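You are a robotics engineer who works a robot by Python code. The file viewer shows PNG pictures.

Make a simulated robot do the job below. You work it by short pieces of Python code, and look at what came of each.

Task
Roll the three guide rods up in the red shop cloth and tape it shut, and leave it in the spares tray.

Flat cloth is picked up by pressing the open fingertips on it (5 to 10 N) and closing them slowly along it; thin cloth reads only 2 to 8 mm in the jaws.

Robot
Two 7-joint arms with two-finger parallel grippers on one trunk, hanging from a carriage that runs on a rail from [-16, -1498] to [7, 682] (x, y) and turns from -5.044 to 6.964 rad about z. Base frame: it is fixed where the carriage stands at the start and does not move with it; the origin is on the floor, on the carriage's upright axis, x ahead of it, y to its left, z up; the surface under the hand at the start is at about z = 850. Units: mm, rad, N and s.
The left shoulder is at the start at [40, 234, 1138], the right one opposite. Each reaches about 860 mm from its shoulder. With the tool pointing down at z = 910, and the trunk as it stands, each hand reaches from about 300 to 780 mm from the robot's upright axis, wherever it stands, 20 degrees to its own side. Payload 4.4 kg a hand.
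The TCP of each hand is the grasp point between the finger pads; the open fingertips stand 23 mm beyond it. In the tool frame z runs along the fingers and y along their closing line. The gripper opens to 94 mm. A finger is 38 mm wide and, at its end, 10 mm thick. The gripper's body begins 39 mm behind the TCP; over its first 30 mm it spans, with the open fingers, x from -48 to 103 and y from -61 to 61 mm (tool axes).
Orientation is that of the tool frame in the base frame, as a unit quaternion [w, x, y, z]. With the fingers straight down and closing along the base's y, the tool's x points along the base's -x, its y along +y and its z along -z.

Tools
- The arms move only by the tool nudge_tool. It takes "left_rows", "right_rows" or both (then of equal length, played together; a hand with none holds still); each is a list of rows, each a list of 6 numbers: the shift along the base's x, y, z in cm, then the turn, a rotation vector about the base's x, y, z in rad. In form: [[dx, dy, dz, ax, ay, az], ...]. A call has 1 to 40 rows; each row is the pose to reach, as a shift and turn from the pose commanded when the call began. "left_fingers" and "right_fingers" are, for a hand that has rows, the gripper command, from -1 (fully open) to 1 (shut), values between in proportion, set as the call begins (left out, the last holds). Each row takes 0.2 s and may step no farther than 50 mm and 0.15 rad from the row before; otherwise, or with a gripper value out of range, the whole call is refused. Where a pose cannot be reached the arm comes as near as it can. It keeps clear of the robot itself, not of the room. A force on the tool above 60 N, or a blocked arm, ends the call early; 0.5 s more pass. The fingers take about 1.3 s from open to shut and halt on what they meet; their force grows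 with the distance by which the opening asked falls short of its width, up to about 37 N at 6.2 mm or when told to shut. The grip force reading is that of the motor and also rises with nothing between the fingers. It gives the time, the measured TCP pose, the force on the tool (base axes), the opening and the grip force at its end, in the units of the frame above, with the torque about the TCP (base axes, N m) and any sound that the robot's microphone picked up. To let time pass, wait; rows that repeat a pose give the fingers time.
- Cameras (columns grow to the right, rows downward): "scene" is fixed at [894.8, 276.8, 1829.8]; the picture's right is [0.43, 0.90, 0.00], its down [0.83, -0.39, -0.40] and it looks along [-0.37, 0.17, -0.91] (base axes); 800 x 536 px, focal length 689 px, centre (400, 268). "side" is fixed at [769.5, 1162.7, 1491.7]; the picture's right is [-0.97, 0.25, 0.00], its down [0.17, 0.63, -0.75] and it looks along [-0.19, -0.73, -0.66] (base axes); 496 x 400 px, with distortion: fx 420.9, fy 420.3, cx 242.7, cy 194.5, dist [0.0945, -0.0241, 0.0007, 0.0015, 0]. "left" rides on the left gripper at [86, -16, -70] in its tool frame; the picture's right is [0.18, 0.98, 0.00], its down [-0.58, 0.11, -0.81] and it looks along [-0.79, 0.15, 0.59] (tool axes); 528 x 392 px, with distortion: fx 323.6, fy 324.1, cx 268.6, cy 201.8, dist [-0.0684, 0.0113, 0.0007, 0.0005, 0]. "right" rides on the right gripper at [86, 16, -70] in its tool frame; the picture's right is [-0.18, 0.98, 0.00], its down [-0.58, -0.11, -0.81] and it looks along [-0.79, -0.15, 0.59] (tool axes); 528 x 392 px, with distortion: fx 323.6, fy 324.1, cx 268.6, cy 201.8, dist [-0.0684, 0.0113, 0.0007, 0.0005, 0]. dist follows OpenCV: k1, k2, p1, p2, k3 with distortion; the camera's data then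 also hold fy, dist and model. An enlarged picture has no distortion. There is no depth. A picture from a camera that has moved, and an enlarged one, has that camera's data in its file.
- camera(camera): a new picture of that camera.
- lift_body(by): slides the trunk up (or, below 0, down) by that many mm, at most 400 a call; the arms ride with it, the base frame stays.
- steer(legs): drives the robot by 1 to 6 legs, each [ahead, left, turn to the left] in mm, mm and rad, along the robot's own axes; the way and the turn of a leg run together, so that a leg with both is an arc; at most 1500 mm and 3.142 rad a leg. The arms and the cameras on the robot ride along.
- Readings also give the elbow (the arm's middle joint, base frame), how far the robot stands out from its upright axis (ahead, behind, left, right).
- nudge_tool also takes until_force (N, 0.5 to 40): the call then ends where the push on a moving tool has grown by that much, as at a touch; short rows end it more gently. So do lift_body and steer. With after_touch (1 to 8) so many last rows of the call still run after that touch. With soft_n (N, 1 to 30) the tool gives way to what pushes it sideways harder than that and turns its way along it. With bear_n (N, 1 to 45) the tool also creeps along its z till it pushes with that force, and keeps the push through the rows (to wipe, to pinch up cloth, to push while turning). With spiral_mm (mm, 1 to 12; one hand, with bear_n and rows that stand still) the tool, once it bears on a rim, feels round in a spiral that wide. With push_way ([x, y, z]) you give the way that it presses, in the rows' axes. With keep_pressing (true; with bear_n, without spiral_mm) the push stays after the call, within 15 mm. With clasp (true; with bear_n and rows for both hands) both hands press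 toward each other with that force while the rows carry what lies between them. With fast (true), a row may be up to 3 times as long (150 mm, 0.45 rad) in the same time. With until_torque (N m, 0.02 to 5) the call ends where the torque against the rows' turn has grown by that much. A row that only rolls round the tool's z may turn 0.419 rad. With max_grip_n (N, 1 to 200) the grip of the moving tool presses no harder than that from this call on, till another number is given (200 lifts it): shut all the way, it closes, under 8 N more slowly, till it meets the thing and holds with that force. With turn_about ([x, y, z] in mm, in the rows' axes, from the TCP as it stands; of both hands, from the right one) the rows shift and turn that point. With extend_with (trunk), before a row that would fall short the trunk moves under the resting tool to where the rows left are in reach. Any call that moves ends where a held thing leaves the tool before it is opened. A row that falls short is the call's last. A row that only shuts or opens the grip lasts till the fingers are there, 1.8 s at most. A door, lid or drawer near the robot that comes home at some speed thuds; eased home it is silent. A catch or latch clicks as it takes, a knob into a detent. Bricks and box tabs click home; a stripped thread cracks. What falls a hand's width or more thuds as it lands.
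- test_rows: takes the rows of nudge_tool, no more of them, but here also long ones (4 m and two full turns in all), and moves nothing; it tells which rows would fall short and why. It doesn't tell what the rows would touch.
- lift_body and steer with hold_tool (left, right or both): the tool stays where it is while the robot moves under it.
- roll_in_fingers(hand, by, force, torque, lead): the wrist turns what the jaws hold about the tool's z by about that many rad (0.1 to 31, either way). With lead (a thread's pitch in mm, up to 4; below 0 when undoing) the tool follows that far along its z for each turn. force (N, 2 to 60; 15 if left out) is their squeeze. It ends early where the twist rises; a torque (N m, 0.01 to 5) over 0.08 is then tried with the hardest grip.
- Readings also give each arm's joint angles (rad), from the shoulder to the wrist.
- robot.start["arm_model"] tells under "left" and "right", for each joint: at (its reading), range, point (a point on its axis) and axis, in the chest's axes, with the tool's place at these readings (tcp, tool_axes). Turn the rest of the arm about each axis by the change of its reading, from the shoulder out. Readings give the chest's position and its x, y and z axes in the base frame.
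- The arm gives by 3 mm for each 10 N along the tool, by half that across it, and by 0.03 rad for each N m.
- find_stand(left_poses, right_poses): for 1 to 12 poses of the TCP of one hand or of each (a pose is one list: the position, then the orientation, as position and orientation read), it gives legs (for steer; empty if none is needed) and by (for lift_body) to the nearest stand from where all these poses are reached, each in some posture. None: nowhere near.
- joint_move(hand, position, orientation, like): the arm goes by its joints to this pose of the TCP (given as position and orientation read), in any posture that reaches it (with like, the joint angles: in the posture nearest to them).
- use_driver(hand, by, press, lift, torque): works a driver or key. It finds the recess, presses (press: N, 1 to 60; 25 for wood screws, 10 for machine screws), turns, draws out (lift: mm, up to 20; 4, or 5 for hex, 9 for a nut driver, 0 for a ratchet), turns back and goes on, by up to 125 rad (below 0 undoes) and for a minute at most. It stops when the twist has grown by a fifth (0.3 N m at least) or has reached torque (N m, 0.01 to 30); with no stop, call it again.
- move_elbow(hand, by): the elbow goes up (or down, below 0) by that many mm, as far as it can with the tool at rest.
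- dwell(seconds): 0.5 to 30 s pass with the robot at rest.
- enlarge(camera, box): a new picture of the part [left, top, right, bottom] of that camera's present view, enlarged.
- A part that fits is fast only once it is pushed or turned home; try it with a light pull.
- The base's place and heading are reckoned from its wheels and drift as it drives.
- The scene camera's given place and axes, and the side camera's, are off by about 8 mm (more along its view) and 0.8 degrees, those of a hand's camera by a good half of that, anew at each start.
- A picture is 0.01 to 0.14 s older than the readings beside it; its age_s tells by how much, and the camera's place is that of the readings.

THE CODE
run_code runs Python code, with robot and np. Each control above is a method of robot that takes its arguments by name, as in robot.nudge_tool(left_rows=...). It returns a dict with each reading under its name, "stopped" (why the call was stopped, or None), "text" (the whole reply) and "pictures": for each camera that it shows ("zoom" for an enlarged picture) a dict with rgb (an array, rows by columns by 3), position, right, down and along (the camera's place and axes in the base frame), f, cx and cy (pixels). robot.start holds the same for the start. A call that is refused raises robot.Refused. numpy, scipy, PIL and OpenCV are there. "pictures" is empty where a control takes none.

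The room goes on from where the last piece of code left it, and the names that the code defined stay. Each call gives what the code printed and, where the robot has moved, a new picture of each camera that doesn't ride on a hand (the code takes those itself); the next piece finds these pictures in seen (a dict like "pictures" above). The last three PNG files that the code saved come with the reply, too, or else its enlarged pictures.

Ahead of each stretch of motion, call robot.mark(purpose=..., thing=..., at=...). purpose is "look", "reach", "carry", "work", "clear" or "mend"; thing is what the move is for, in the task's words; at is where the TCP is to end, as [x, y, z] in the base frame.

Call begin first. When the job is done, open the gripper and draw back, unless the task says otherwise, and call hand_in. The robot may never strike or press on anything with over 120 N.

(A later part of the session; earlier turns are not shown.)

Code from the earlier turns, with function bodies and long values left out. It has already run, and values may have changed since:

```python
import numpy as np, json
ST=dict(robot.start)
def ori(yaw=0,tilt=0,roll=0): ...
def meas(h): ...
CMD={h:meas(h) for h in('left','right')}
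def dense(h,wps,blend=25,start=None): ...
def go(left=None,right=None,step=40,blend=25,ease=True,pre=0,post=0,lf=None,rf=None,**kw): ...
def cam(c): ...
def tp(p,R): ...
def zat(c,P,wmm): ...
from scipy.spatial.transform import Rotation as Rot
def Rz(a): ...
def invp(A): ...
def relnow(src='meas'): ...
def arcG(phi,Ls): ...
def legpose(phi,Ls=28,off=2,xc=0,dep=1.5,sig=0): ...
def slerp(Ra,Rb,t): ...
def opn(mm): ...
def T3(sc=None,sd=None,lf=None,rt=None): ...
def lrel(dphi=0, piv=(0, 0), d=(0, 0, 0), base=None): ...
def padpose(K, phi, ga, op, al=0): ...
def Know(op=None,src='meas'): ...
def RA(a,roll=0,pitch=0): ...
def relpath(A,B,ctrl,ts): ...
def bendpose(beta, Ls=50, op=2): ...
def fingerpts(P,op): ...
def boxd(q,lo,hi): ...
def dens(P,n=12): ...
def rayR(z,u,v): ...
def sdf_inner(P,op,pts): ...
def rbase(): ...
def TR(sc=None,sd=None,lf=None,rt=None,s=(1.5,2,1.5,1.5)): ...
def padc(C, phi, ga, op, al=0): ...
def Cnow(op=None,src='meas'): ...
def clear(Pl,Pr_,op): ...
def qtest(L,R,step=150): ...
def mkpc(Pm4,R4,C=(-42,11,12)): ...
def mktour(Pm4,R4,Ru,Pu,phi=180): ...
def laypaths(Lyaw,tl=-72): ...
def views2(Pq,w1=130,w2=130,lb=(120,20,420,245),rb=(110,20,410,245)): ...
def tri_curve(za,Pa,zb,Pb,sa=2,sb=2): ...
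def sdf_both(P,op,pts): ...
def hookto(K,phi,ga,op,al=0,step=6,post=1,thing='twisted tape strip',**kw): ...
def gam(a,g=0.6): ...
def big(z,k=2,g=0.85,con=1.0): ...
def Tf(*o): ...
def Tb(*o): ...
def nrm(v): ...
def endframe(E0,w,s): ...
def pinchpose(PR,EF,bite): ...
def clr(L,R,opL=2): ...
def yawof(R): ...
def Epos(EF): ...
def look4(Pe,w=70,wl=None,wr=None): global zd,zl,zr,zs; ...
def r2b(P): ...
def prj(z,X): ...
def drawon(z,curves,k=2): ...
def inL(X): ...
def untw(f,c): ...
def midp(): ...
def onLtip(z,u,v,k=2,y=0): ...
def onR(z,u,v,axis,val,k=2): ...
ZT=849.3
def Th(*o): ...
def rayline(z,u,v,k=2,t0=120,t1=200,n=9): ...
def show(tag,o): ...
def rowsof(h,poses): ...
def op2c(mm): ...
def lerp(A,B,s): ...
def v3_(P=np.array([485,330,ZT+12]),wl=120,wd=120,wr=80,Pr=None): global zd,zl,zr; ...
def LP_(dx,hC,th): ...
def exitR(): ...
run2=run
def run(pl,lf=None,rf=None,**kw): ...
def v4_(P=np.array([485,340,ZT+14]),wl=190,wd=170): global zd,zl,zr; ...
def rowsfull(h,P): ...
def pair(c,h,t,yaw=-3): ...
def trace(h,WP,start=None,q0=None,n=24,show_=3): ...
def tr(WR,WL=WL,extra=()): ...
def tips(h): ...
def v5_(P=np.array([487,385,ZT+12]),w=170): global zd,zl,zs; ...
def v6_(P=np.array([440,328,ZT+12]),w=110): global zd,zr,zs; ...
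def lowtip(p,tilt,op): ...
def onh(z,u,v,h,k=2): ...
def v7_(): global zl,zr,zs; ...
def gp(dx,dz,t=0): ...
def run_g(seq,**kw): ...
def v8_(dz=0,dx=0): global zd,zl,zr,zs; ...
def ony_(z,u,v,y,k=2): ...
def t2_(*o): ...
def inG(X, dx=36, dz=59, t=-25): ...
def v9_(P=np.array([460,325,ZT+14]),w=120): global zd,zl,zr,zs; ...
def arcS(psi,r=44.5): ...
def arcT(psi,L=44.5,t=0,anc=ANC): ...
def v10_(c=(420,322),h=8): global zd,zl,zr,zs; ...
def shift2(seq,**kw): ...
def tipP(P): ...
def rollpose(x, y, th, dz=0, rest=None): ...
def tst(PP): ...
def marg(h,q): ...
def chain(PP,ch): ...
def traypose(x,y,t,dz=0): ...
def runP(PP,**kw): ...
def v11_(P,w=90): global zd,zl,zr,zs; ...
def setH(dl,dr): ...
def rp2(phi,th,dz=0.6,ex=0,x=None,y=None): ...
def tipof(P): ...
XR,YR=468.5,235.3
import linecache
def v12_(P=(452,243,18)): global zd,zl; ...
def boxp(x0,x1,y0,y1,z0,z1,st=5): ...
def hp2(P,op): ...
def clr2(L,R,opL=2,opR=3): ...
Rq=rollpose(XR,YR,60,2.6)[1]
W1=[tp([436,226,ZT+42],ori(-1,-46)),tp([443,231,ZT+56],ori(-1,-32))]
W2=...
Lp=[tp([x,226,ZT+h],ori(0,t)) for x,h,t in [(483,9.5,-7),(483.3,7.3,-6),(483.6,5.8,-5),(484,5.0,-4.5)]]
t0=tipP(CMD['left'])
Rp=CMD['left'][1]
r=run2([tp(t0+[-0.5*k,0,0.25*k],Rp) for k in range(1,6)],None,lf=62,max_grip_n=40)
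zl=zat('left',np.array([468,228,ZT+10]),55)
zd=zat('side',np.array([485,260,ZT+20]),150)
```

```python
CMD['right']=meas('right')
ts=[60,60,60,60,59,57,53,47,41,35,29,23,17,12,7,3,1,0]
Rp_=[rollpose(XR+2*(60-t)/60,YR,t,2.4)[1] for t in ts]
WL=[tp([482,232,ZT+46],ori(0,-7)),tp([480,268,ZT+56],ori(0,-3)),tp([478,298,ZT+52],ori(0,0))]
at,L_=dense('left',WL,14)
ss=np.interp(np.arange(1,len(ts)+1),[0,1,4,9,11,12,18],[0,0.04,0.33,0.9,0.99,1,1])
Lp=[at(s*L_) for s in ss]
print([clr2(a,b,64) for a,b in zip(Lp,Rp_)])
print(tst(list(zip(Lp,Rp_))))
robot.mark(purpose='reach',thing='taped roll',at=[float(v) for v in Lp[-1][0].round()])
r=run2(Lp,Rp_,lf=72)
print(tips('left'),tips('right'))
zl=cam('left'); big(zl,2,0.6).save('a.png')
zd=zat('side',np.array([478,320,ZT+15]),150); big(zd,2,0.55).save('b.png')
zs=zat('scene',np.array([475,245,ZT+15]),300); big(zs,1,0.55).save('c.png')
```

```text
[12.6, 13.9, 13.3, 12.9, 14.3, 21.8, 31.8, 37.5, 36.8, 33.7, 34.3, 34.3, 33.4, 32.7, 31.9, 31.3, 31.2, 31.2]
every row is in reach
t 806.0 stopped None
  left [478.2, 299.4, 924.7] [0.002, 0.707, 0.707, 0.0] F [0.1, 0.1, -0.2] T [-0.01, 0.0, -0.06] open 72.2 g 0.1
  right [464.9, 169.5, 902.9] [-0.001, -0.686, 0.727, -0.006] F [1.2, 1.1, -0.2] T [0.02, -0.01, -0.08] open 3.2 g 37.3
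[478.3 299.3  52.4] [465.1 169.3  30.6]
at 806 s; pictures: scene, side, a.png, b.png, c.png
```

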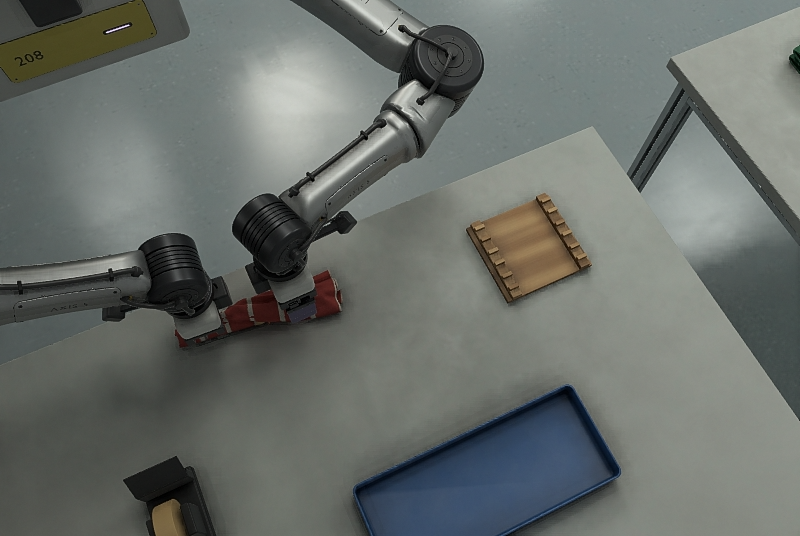

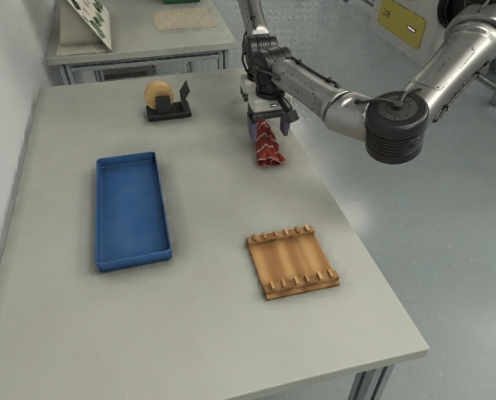

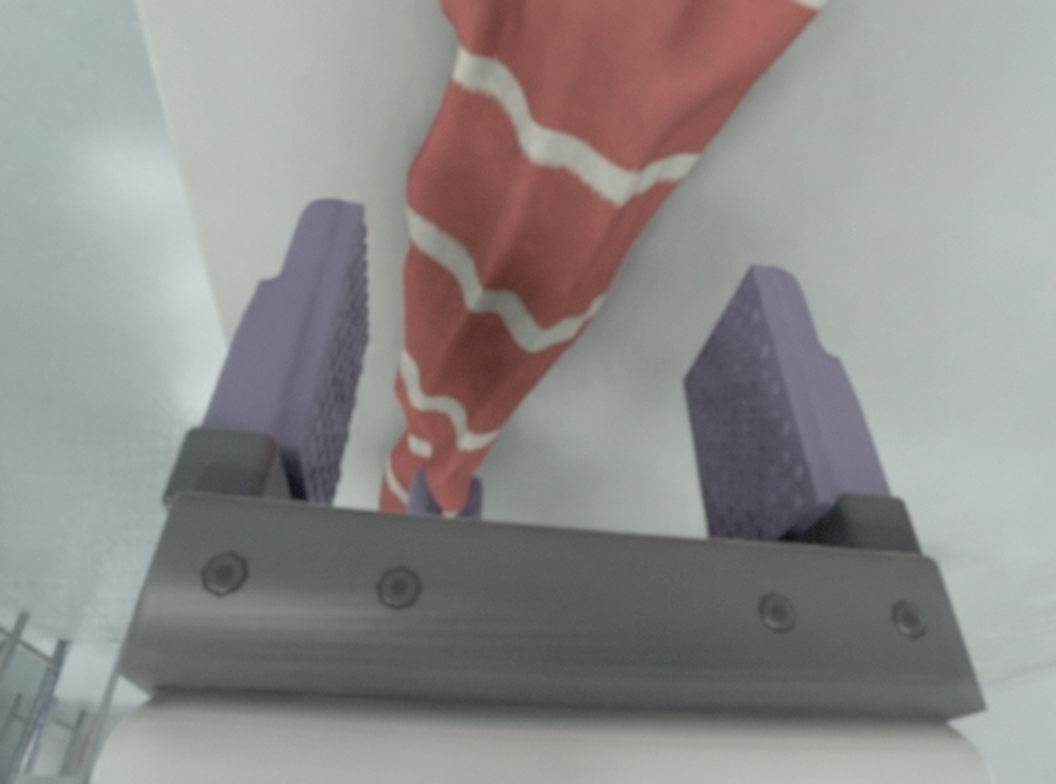

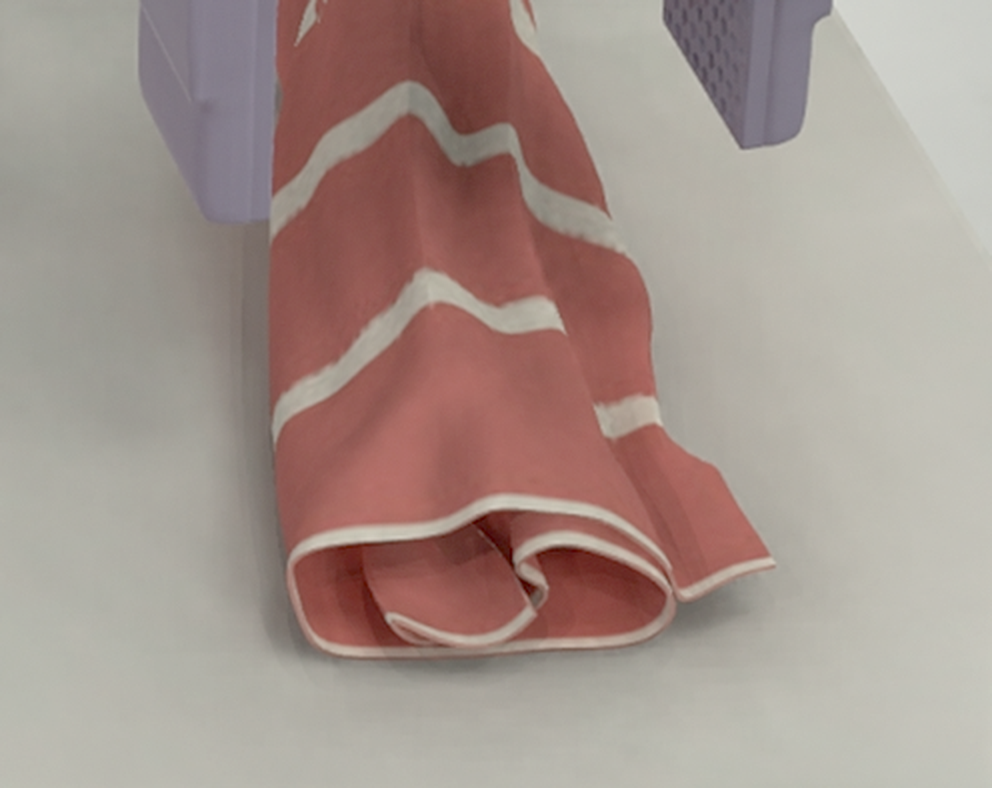

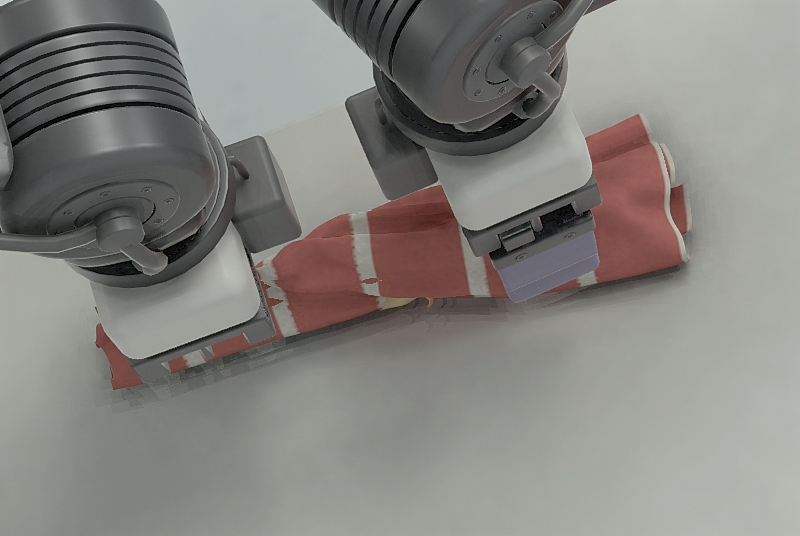

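```python
for uv in [(405,250),(408,180),(455,70),(443,10),(400,360)]: print('rear',onh(zl,*uv,10))
for uv in [(608,297),(700,155),(770,60),(500,430)]: print('front',onh(zl,*uv,10))
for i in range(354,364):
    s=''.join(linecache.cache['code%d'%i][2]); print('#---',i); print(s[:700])
```

```text
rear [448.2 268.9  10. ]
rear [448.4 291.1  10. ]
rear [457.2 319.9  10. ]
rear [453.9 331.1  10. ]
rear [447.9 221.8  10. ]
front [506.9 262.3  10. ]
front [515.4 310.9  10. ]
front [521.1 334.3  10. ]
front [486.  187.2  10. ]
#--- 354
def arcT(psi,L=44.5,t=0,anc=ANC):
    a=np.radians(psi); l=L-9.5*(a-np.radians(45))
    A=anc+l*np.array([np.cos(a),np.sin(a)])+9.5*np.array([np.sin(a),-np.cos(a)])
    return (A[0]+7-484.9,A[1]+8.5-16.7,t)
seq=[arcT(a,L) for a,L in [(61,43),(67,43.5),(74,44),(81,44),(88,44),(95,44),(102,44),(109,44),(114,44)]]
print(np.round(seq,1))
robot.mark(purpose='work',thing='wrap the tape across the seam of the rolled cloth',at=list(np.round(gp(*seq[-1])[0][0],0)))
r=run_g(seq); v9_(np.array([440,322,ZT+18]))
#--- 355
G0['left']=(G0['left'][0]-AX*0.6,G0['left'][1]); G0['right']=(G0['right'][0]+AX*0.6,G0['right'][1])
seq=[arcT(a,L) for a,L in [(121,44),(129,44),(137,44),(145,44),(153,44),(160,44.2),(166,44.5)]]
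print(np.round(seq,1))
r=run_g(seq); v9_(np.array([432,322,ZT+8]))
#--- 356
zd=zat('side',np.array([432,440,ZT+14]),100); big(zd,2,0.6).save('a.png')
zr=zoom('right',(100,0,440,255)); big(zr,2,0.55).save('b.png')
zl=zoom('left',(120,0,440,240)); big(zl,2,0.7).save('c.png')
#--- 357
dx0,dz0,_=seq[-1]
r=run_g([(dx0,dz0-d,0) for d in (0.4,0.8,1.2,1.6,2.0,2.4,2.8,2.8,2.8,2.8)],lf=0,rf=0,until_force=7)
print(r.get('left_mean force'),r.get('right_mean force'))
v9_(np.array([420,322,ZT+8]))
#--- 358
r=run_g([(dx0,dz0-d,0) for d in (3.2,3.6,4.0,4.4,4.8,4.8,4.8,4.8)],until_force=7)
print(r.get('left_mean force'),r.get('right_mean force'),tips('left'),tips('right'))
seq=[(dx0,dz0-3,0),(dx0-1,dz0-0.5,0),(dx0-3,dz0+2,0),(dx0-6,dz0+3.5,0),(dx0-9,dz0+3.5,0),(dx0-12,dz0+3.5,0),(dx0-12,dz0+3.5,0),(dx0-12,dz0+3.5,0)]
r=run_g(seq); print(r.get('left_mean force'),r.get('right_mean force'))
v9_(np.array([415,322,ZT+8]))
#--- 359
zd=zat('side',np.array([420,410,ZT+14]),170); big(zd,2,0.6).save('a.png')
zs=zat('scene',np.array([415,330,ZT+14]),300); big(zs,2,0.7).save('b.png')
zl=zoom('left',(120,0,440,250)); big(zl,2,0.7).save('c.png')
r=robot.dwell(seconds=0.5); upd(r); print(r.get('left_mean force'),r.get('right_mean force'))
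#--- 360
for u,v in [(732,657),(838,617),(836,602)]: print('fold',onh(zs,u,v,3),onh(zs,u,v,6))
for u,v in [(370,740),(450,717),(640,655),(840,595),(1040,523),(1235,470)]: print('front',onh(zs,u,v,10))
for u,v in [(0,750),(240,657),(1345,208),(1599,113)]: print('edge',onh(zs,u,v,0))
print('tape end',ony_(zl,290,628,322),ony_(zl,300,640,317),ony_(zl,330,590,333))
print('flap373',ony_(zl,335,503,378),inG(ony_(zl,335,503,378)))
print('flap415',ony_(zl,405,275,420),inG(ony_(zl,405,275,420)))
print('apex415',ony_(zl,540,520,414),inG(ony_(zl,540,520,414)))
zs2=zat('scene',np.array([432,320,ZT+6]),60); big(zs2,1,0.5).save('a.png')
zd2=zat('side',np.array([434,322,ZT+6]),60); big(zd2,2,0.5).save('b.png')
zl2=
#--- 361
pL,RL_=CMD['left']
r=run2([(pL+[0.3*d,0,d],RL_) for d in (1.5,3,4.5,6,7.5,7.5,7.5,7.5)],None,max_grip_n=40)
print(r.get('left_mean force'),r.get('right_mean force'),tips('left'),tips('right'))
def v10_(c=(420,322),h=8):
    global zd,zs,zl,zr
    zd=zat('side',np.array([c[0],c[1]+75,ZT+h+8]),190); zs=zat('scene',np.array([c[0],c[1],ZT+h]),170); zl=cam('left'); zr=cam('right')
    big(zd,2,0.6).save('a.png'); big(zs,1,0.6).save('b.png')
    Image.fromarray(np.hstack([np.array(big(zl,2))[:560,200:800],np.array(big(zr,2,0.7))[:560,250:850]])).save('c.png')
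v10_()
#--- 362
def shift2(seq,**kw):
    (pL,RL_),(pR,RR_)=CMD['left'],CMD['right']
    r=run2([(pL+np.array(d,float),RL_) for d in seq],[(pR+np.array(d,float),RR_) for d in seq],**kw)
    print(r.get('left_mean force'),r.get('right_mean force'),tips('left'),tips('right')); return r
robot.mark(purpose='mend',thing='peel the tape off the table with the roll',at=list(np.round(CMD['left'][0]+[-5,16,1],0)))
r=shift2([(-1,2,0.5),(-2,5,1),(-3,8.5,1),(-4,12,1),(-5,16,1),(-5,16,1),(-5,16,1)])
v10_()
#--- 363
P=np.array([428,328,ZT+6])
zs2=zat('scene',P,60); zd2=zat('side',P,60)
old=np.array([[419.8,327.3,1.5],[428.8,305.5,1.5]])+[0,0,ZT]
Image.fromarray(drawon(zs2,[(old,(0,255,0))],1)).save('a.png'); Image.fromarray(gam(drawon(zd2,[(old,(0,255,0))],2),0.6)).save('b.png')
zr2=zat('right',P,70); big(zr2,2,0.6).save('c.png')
at 806 s; pictures: none, as the robot has not moved
```

```python
Rl=ori(-8)
W=[tp([482,301,ZT+36],ori(-6)),tp([483,302,ZT+16],Rl)]
robot.mark(purpose='reach',thing='taped roll',at=[483.0,302.0,round(ZT+28)])
r=go(left=W,step=12,blend=10,lf=74)
r=run2([tp([483,302,ZT+h],Rl) for h in (13.5,11,8.8,6.8,5.2,4.2)],None,until_force=5)
print(tips('left'))
if r['stopped'] is None:
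    r=run2([CMD['left']]*9,None,lf=24,max_grip_n=7.5)
    print(tips('left'),tips('right'))
def v13_(c=(482,300)):
    global zl,zd,zs
    zl=cam('left'); big(zl,2,0.6).save('a.png')
    zd=zat('side',np.array([c[0],c[1]+35,ZT+18]),150); big(zd,2,0.55).save('b.png')
v13_()
```

```text
t 808.1 stopped None
  left [484.7, 302.8, 889.6] [0.002, 0.754, 0.657, 0.0] F [0.6, -0.8, 1.1] T [0.03, 0.01, 0.01] open 74.2 g 0.0
  right [464.9, 169.3, 902.9] [-0.001, -0.686, 0.727, -0.004] F [1.4, 1.1, 0.2] T [0.05, 0.03, -0.01] open 3.2 g 37.0
t 809.6 stopped None
  left [485.0, 303.1, 878.5] [0.001, 0.754, 0.657, -0.001] F [0.0, 0.3, 0.0] T [-0.01, 0.0, 0.01] open 74.2 g 0.0
  right [464.9, 169.4, 902.9] [-0.001, -0.686, 0.727, -0.004] F [2.1, 0.1, -0.7] T [0.03, 0.0, -0.03] open 3.2 g 36.9
[485.  303.    6.2]
t 815.0 stopped None
  left [485.0, 302.3, 877.6] [-0.001, 0.755, 0.655, -0.001] F [-2.5, 1.9, -0.5] T [0.02, 0.04, -0.14] open 31.7 g 4.4
  right [464.4, 169.1, 902.9] [-0.001, -0.687, 0.727, -0.004] F [2.4, -1.1, -1.6] T [0.02, 0.0, -0.11] open 3.2 g 37.2
[484.9 302.3   5.3] [464.5 168.9  30.6]
at 816 s; pictures: scene, side, a.png, b.png
```

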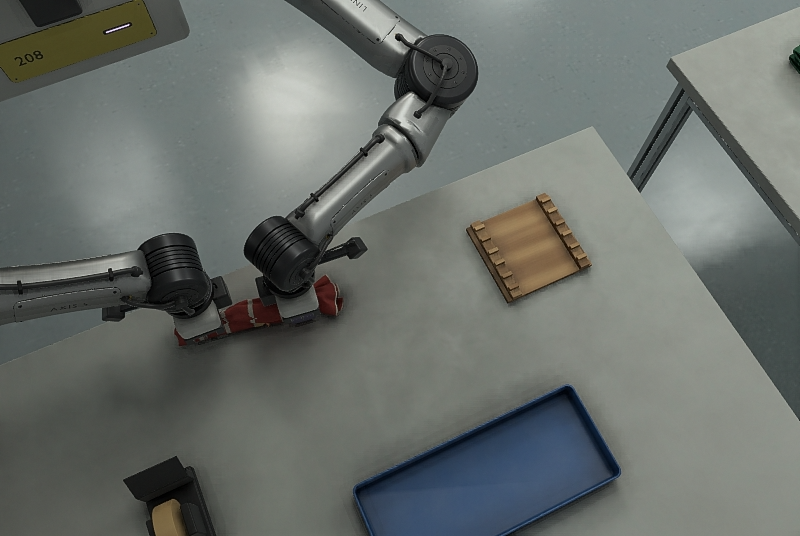

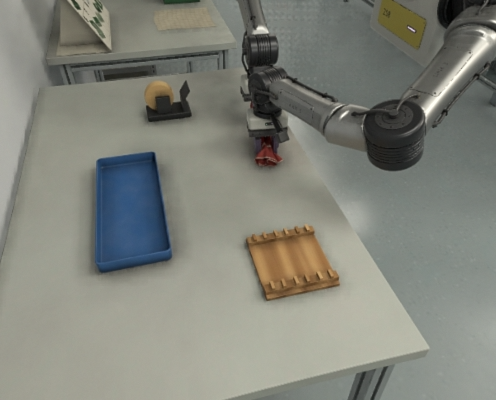

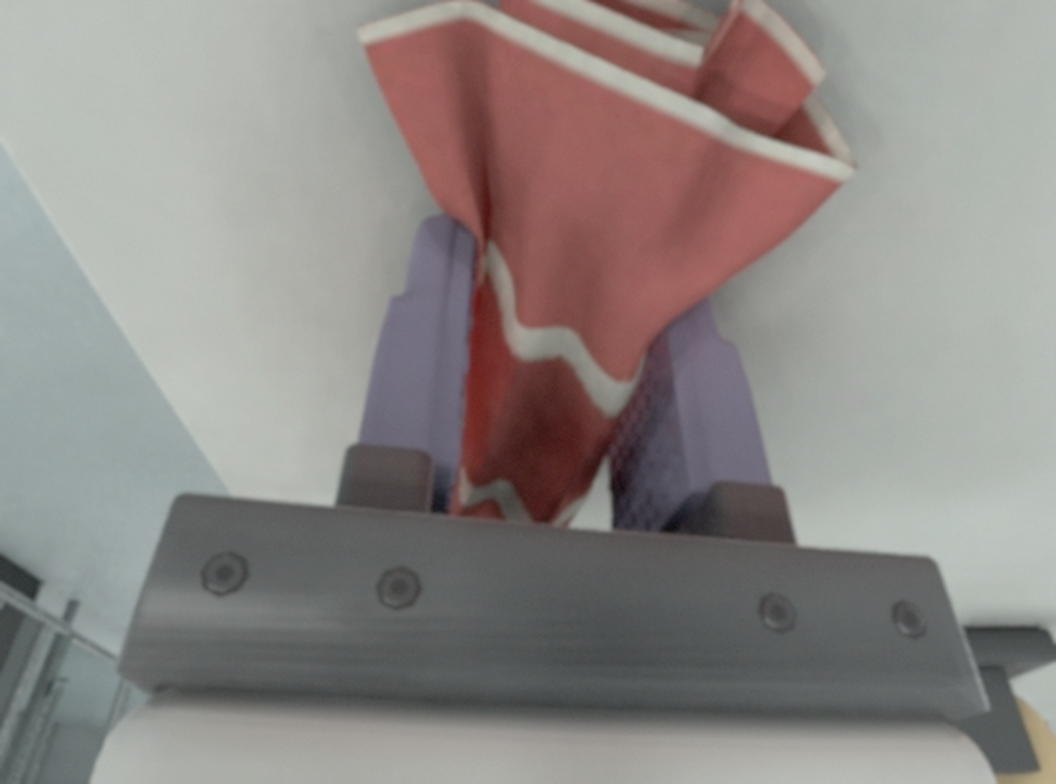

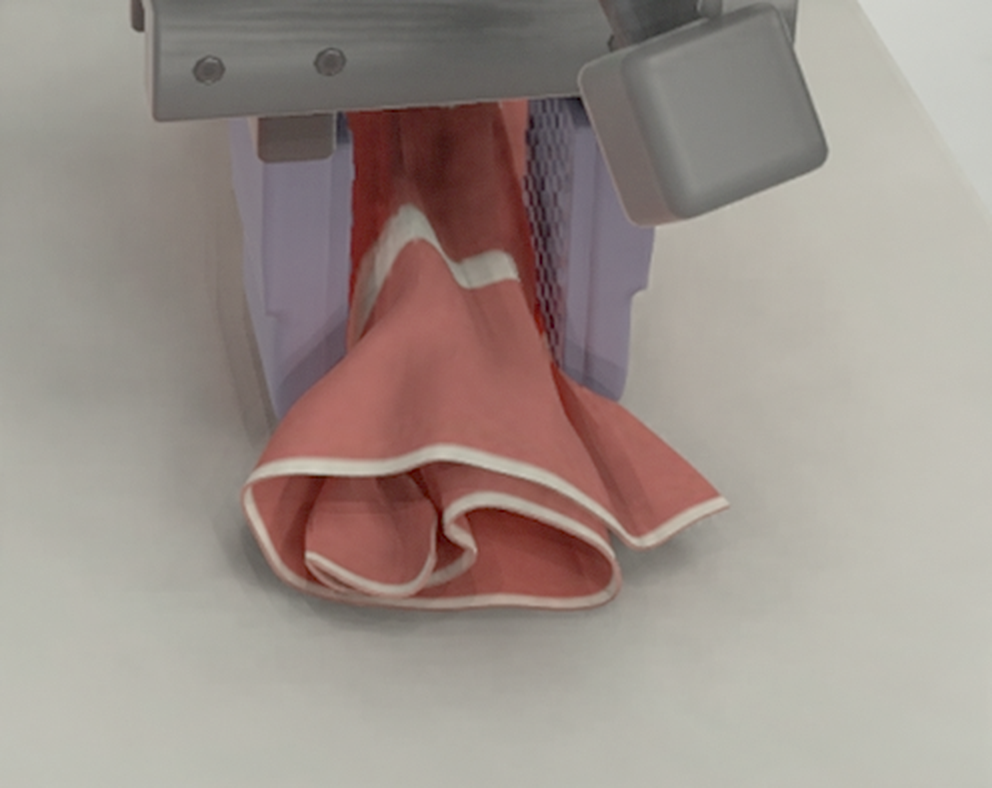

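```python
robot.mark(purpose='reach',thing='taped roll',at=[483.0,302.0,round(ZT+40)])
hs=(5.5,7,8.5,10,11.5,12.8,13.8,14.5,14.5,14.5,14.5)
r=run2([tp([482.5,302,ZT+h],Rl) for h in hs],None,lf=10,max_grip_n=7.5)
print(r.get('left_mean force'),tips('left'),tips('right')); v13_()
```

```text
t 818.1 stopped None
  left [483.9, 302.3, 889.9] [0.001, 0.757, 0.653, 0.0] F [-1.5, 1.7, 2.6] T [-0.01, 0.05, -0.06] open 22.2 g 5.7
  right [464.9, 169.1, 903.0] [-0.001, -0.687, 0.727, -0.004] F [2.1, -0.6, -0.8] T [-0.01, -0.03, -0.13] open 3.2 g 37.3
[-1.65, 0.11, 1.32] [483.9 302.3  17.6] [465.  168.9  30.7]
at 818 s; pictures: scene, side, a.png, b.png
```

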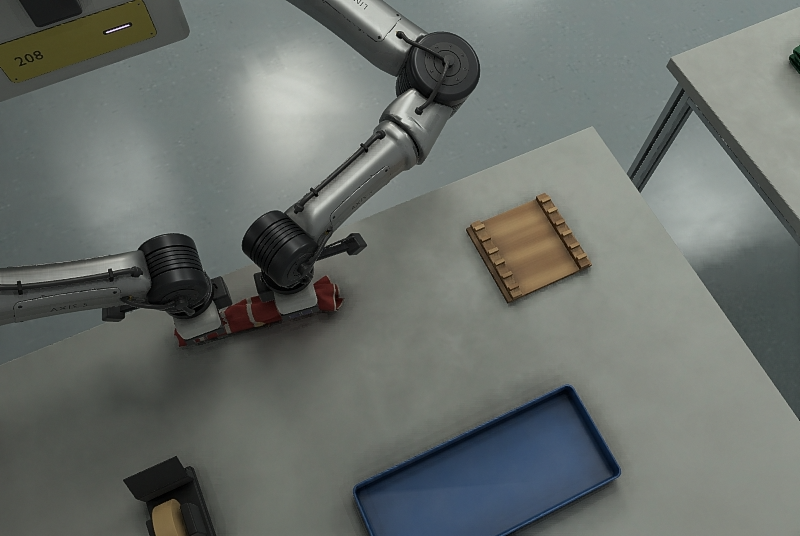

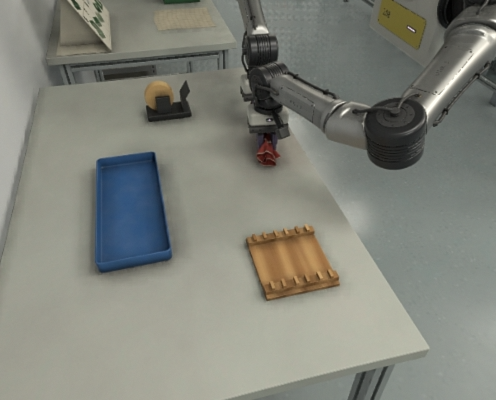

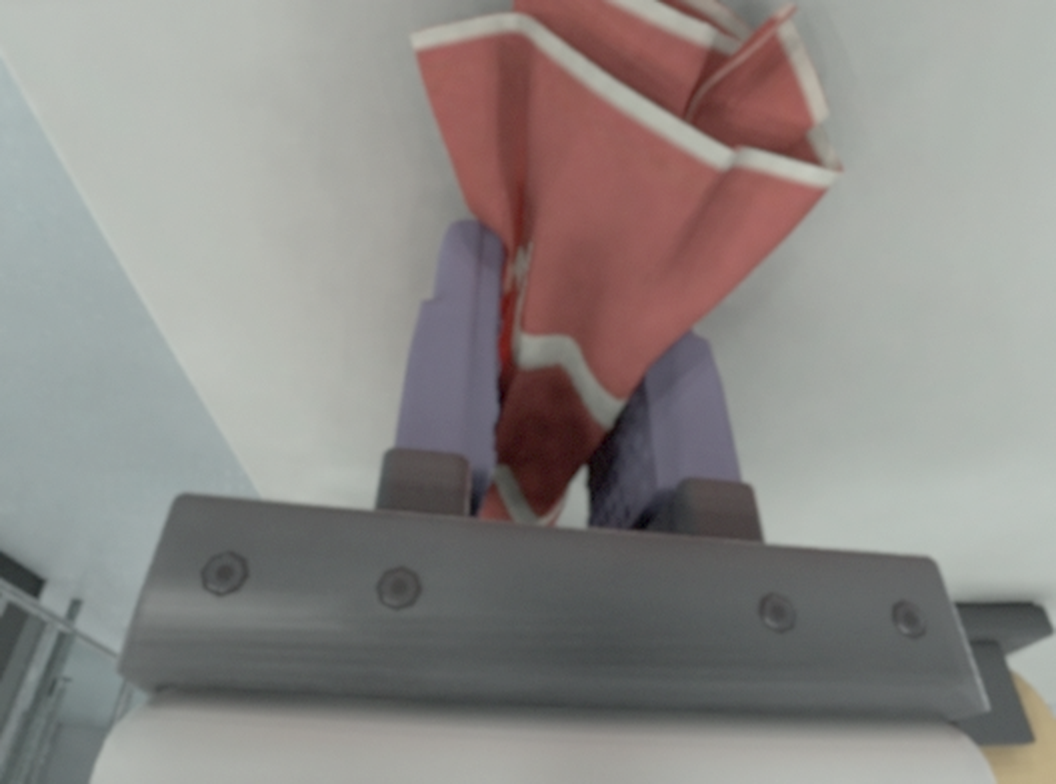

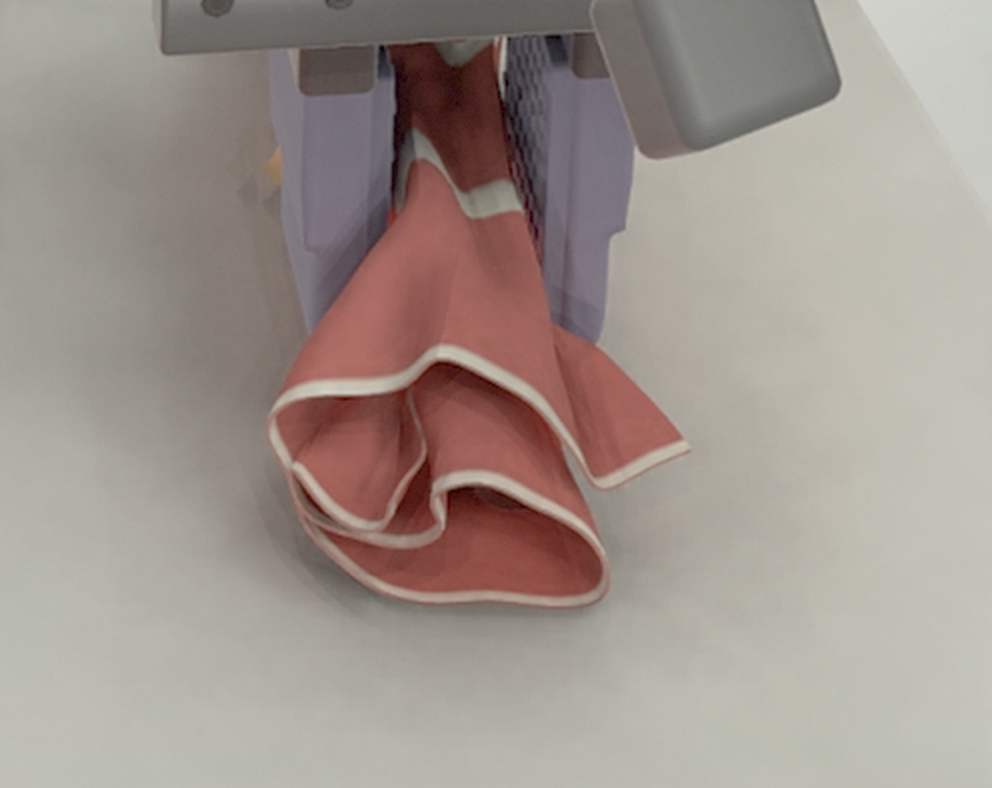

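```python
pL,RL_=CMD['left']
r=run2([(pL+[-0.15*d,0,d],RL_) for d in (0.8,1.6,2.3,3.0,3.0,3.0,3.0,3.0)],None)
print(r.get('left_mean force'),tips('left'),tips('right')); v13_()
```

```text
t 819.8 stopped None
  left [481.4, 302.1, 890.8] [0.003, 0.754, 0.656, 0.0] F [-0.9, 1.5, -0.4] T [0.05, 0.03, -0.03] open 19.5 g 6.4
  right [464.4, 169.1, 903.1] [-0.002, -0.687, 0.727, -0.004] F [1.9, 0.0, -0.6] T [0.03, 0.04, -0.1] open 3.2 g 36.8
[-1.64, 0.49, -0.14] [481.5 302.   18.5] [464.5 168.9  30.8]
at 820 s; pictures: scene, side, a.png, b.png
```

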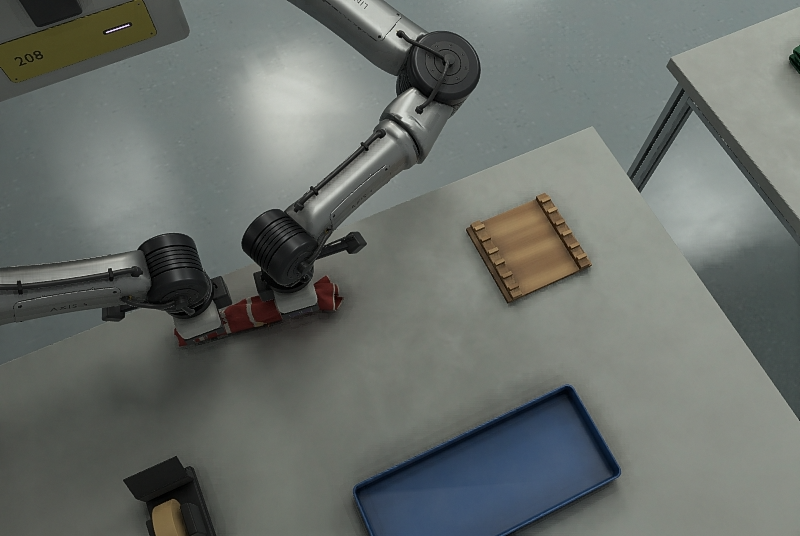

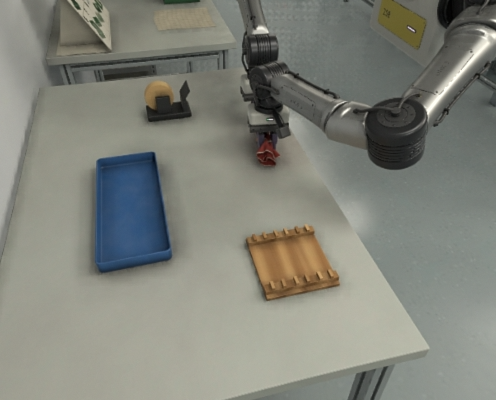

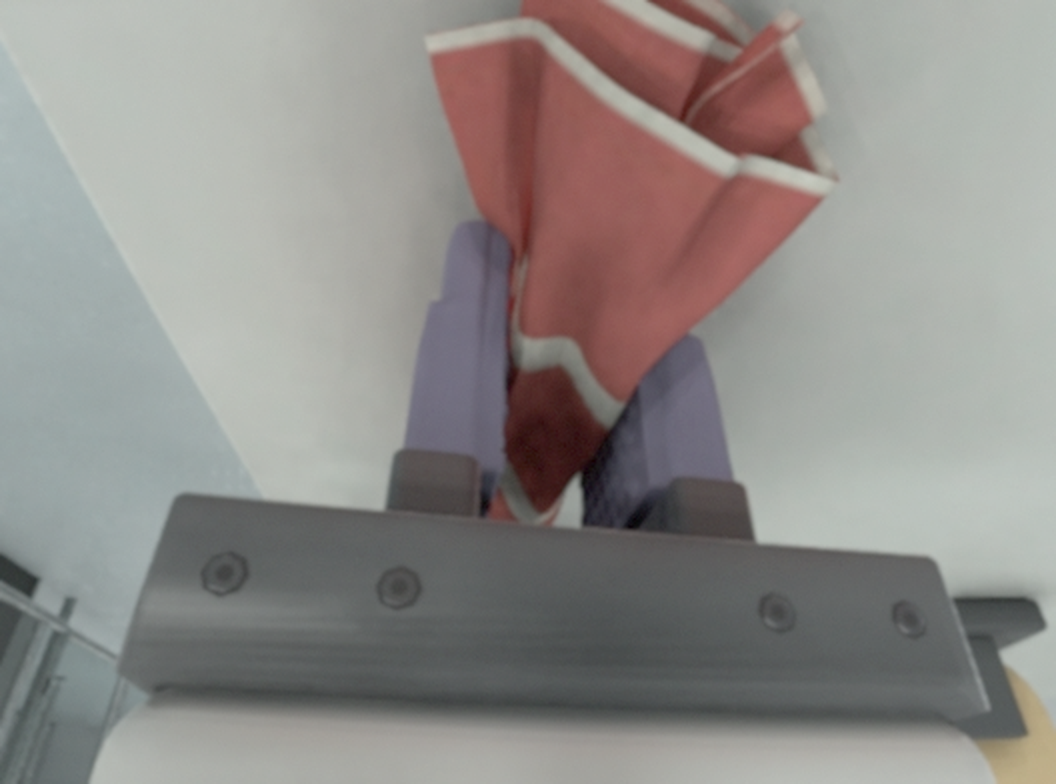

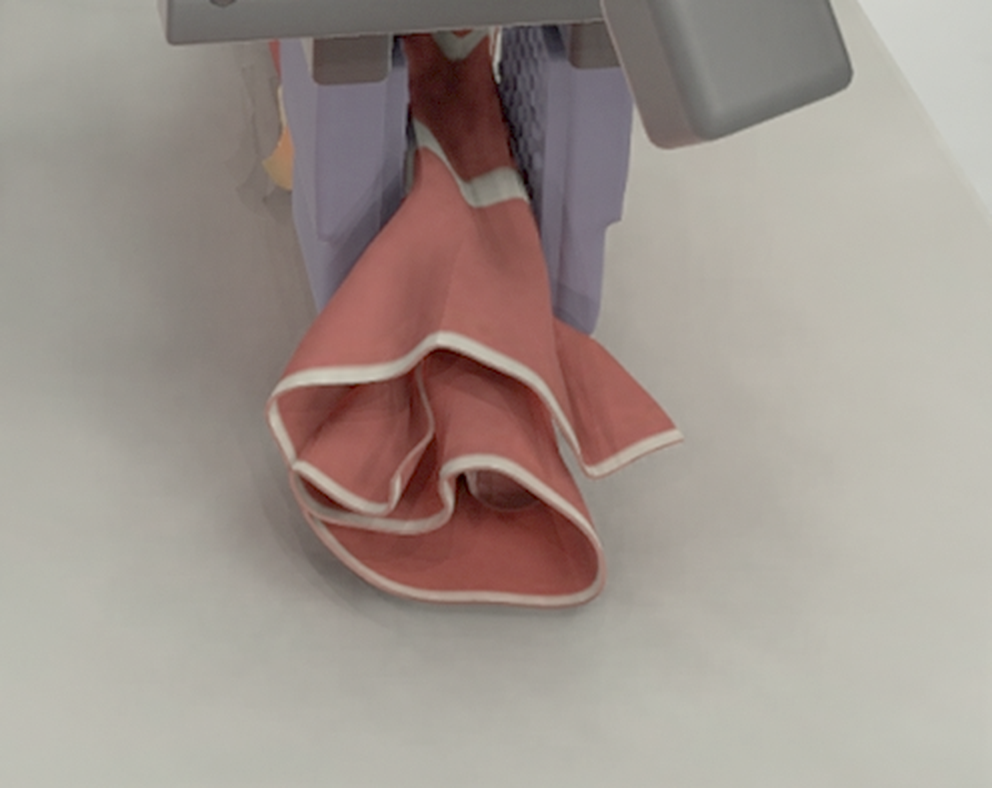

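```python
r=run2([CMD['left']]*4,None,lf=0,max_grip_n=28)
print(tips('left'),ST['left_opening'])
if ST['left_opening']>14:
    pL,RL_=CMD['left']; pR,RR_=CMD['right']
    ds=(1,2.5,4.5,7,10,13,15,15,15,15)
    robot.mark(purpose='carry',thing='taped roll',at=[float(v) for v in (pL+[0,0,15]).round()])
    r=run2([(pL+[-0.1*d,0,d],RL_) for d in ds],[(pR+[0,0,d],Rz(-3.6*d/15)*RR_) for d in ds])
    print(r.get('left_mean force'),r.get('right_mean force'),tips('left'),tips('right'))
v13_()
zr=cam('right'); big(zr,2,0.6).save('c.png')
```

```text
t 821.0 stopped None
  left [481.3, 302.0, 890.9] [0.002, 0.757, 0.654, 0.0] F [-3.4, 1.1, 0.1] T [0.04, 0.06, -0.12] open 17.8 g 25.6
  right [464.5, 169.1, 903.1] [-0.001, -0.687, 0.727, -0.004] F [2.2, -0.4, -0.6] T [0.02, -0.03, -0.12] open 3.2 g 37.1
[481.4 301.9  18.6] 17.8
t 823.1 stopped None
  left [480.6, 302.0, 906.2] [0.001, 0.756, 0.655, 0.0] F [-1.7, 1.4, -5.7] T [0.08, -0.03, -0.07] open 17.0 g 23.6
  right [463.2, 170.3, 918.0] [-0.005, -0.665, 0.747, -0.005] F [0.6, -2.1, -2.5] T [-0.01, 0.07, 0.0] open 3.2 g 37.1
[0.06, 1.7, -4.31] [0.2, -1.85, -2.34] [480.6 302.   33.9] [463.2 170.   45.7]
at 824 s; pictures: scene, side, a.png, b.png, c.png
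```

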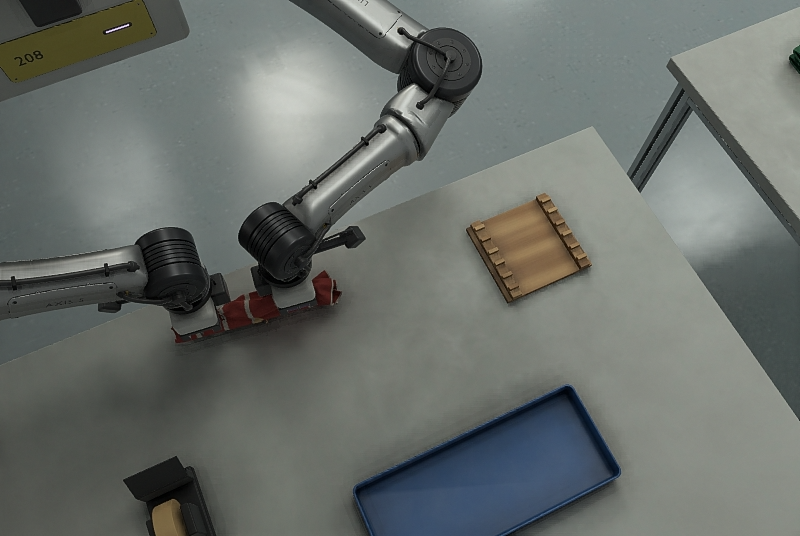

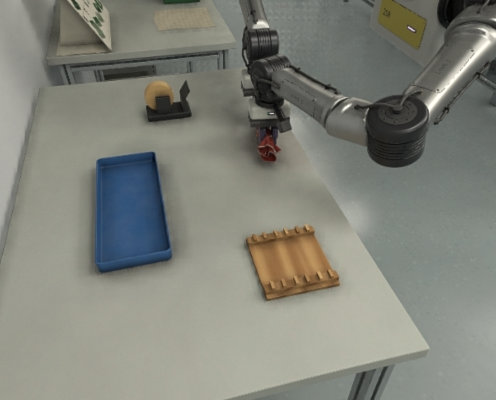

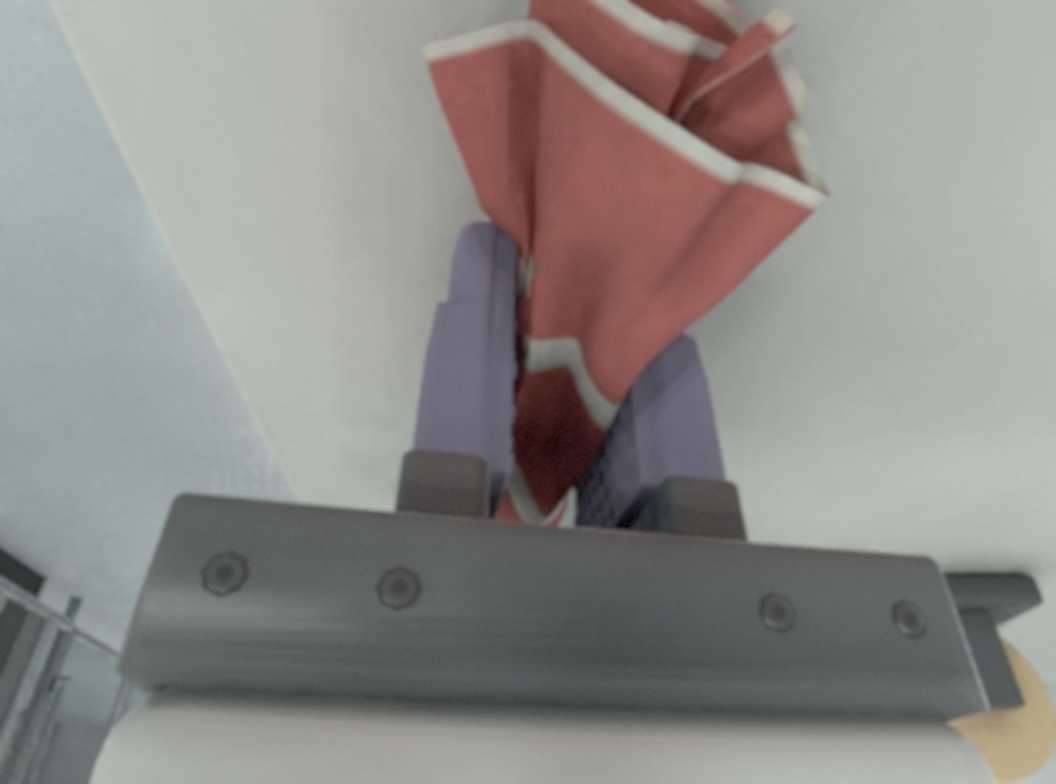

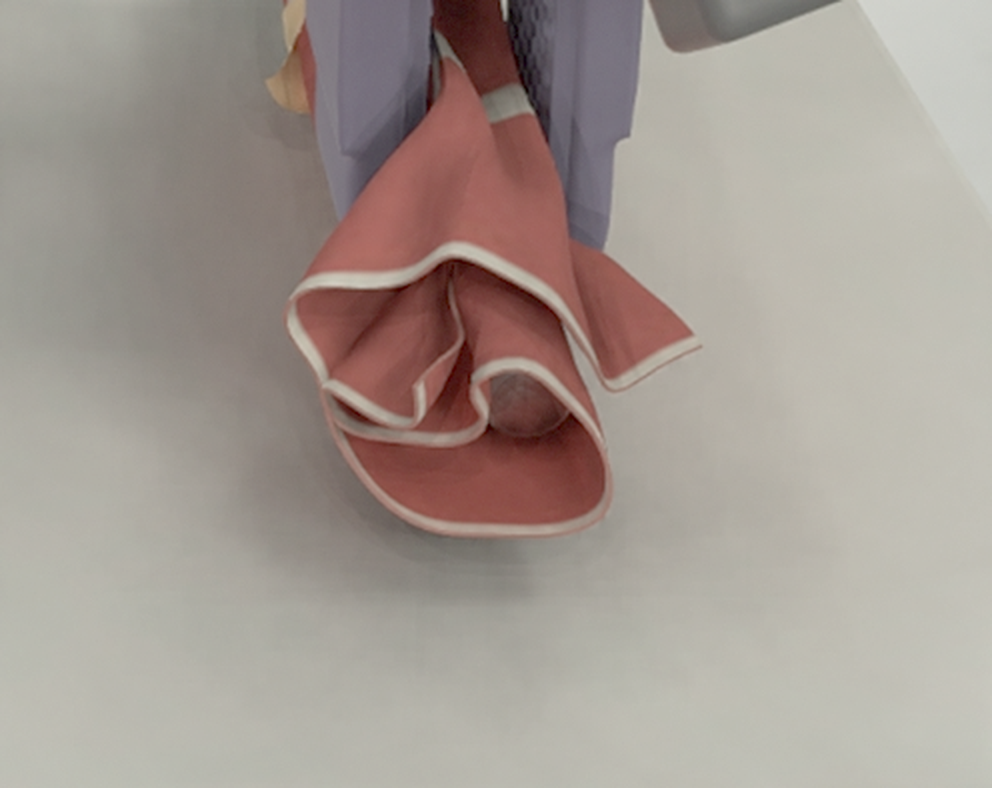

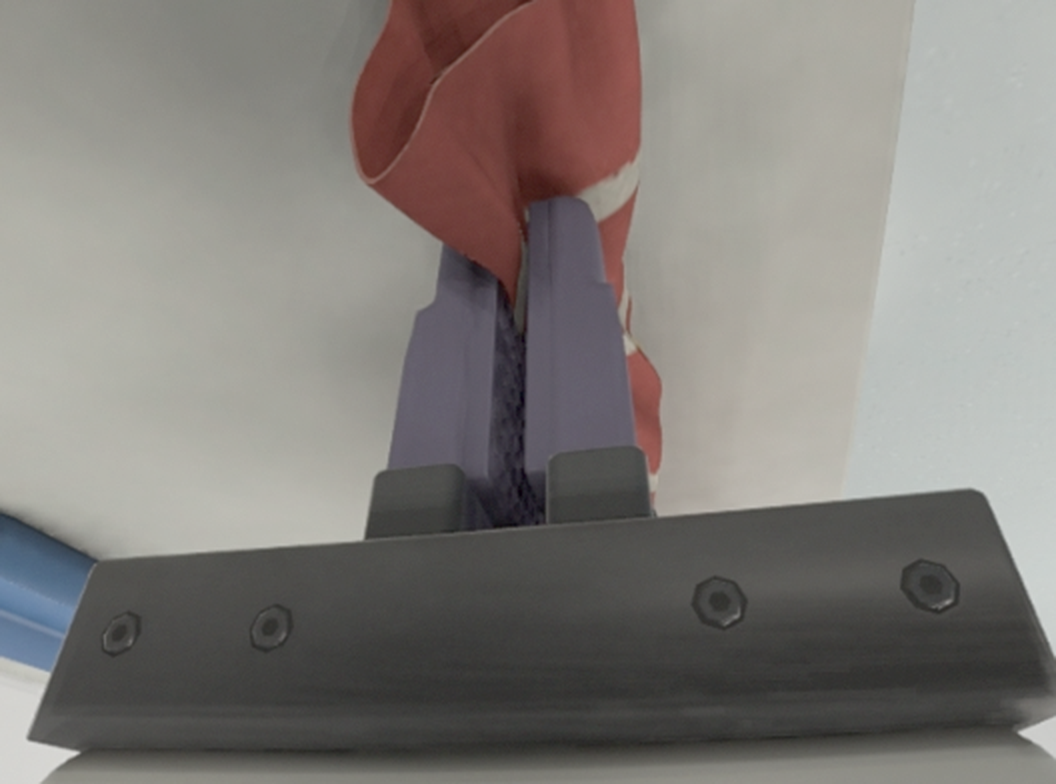

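```python
z1=zat('scene',np.array([832,435,ZT+20]),420); big(z1,1,0.7).save('a.png')
z2=zat('side',np.array([832,435,ZT+20]),420); big(z2,2,0.7).save('b.png')
HC={h:meas(h) for h in('left','right')}
tl,tr_=tipP(HC['left']),tipP(HC['right'])
AXc=(tl-tr_)*[1,1,0]; AXc/=np.linalg.norm(AXc); yaw0=-np.degrees(np.arctan2(AXc[0],AXc[1]))
MC=(tl+tr_)/2; MC[2]=ZT+15+13    # bundle centre: 13 mm above its underside, which hangs 15 mm over the table
print(yaw0,MC-[0,0,ZT],ST['robot x, y, heading'],ST['chest position'],ST['trunk travel left (down, up)'])
def cpose(x,y,hb,t,yaw=0):
    # bundle centre over (x,y), underside hb over the table, tilt t about its axis, roll's yaw
    Rg=Rz(yaw-yaw0)*Rot.from_rotvec(AXc*np.radians(t)); c=np.array([x,y,ZT+hb+13])
    return [(c+Rg.apply(HC[h][0]-MC),Rg*HC[h][1]) for h in('left','right')]
for yr in (236,215,195):
    for xe,te in ((820,-40),(830,-35),(830,-28)):
        PP=[cpose(520,236,48,-3,-5),cpose(650,(236+yr)/2,52,te*0.5,-2),cpose(780,yr,48,te,0),cpose(xe,yr,30,te,0),cpose(xe,yr,3,te,0)]
        print(yr,xe,te,tst(PP)[:150].replace('\n',' | '))
```

```text
-7.530790896319021 [471.91 235.97  28.  ] [0.5, 165.0, -0.002] [1.9, 163.4, 1184.9] [-324.0, 446.0]
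236 820 -40 right hand would fall short: row 4, 5 (row 4: the arm is stretched; short by 4.0 mm and 0.0 rad; the last pose is in reach with the trunk moved by -50
236 830 -35 right hand would fall short: row 4, 5 (row 4: the arm is stretched; short by 25.0 mm and 0.0 rad; no clear posture reaches the last pose from here; wi
236 830 -28 left hand would fall short: row 4, 5 (row 4: the arm is stretched; short by 14.0 mm and 0.0 rad; no clear posture reaches the last pose from here; wit
215 820 -40 right hand would fall short: row 5 (row 5: the arm is stretched; short by 7.0 mm and 0.0 rad; the last pose is in reach with the trunk moved by -50.0 
215 830 -35 left hand would fall short: row 5 (row 5: the arm is stretched; short by 18.0 mm and 0.0 rad; the last pose is in reach with the trunk moved by -50.0 
215 830 -28 left hand would fall short: row 4, 5 (row 4: the arm is stretched; short by 17.0 mm and 0.0 rad; no clear posture reaches the last pose from here; wit
195 820 -40 every row is in reach
195 830 -35 left hand would fall short: row 4, 5 (row 4: the arm is stretched; short by 3.0 mm and 0.0 rad; the last pose is in reach with the trunk moved by -50.
195 830 -28 left hand would fall short: row 4, 5 (row 4: the arm is stretched; short by 21.0 mm and 0.0 rad; no clear posture reaches the last pose from here; wit
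at 829 s; pictures: scene, side, a.png, b.png
```

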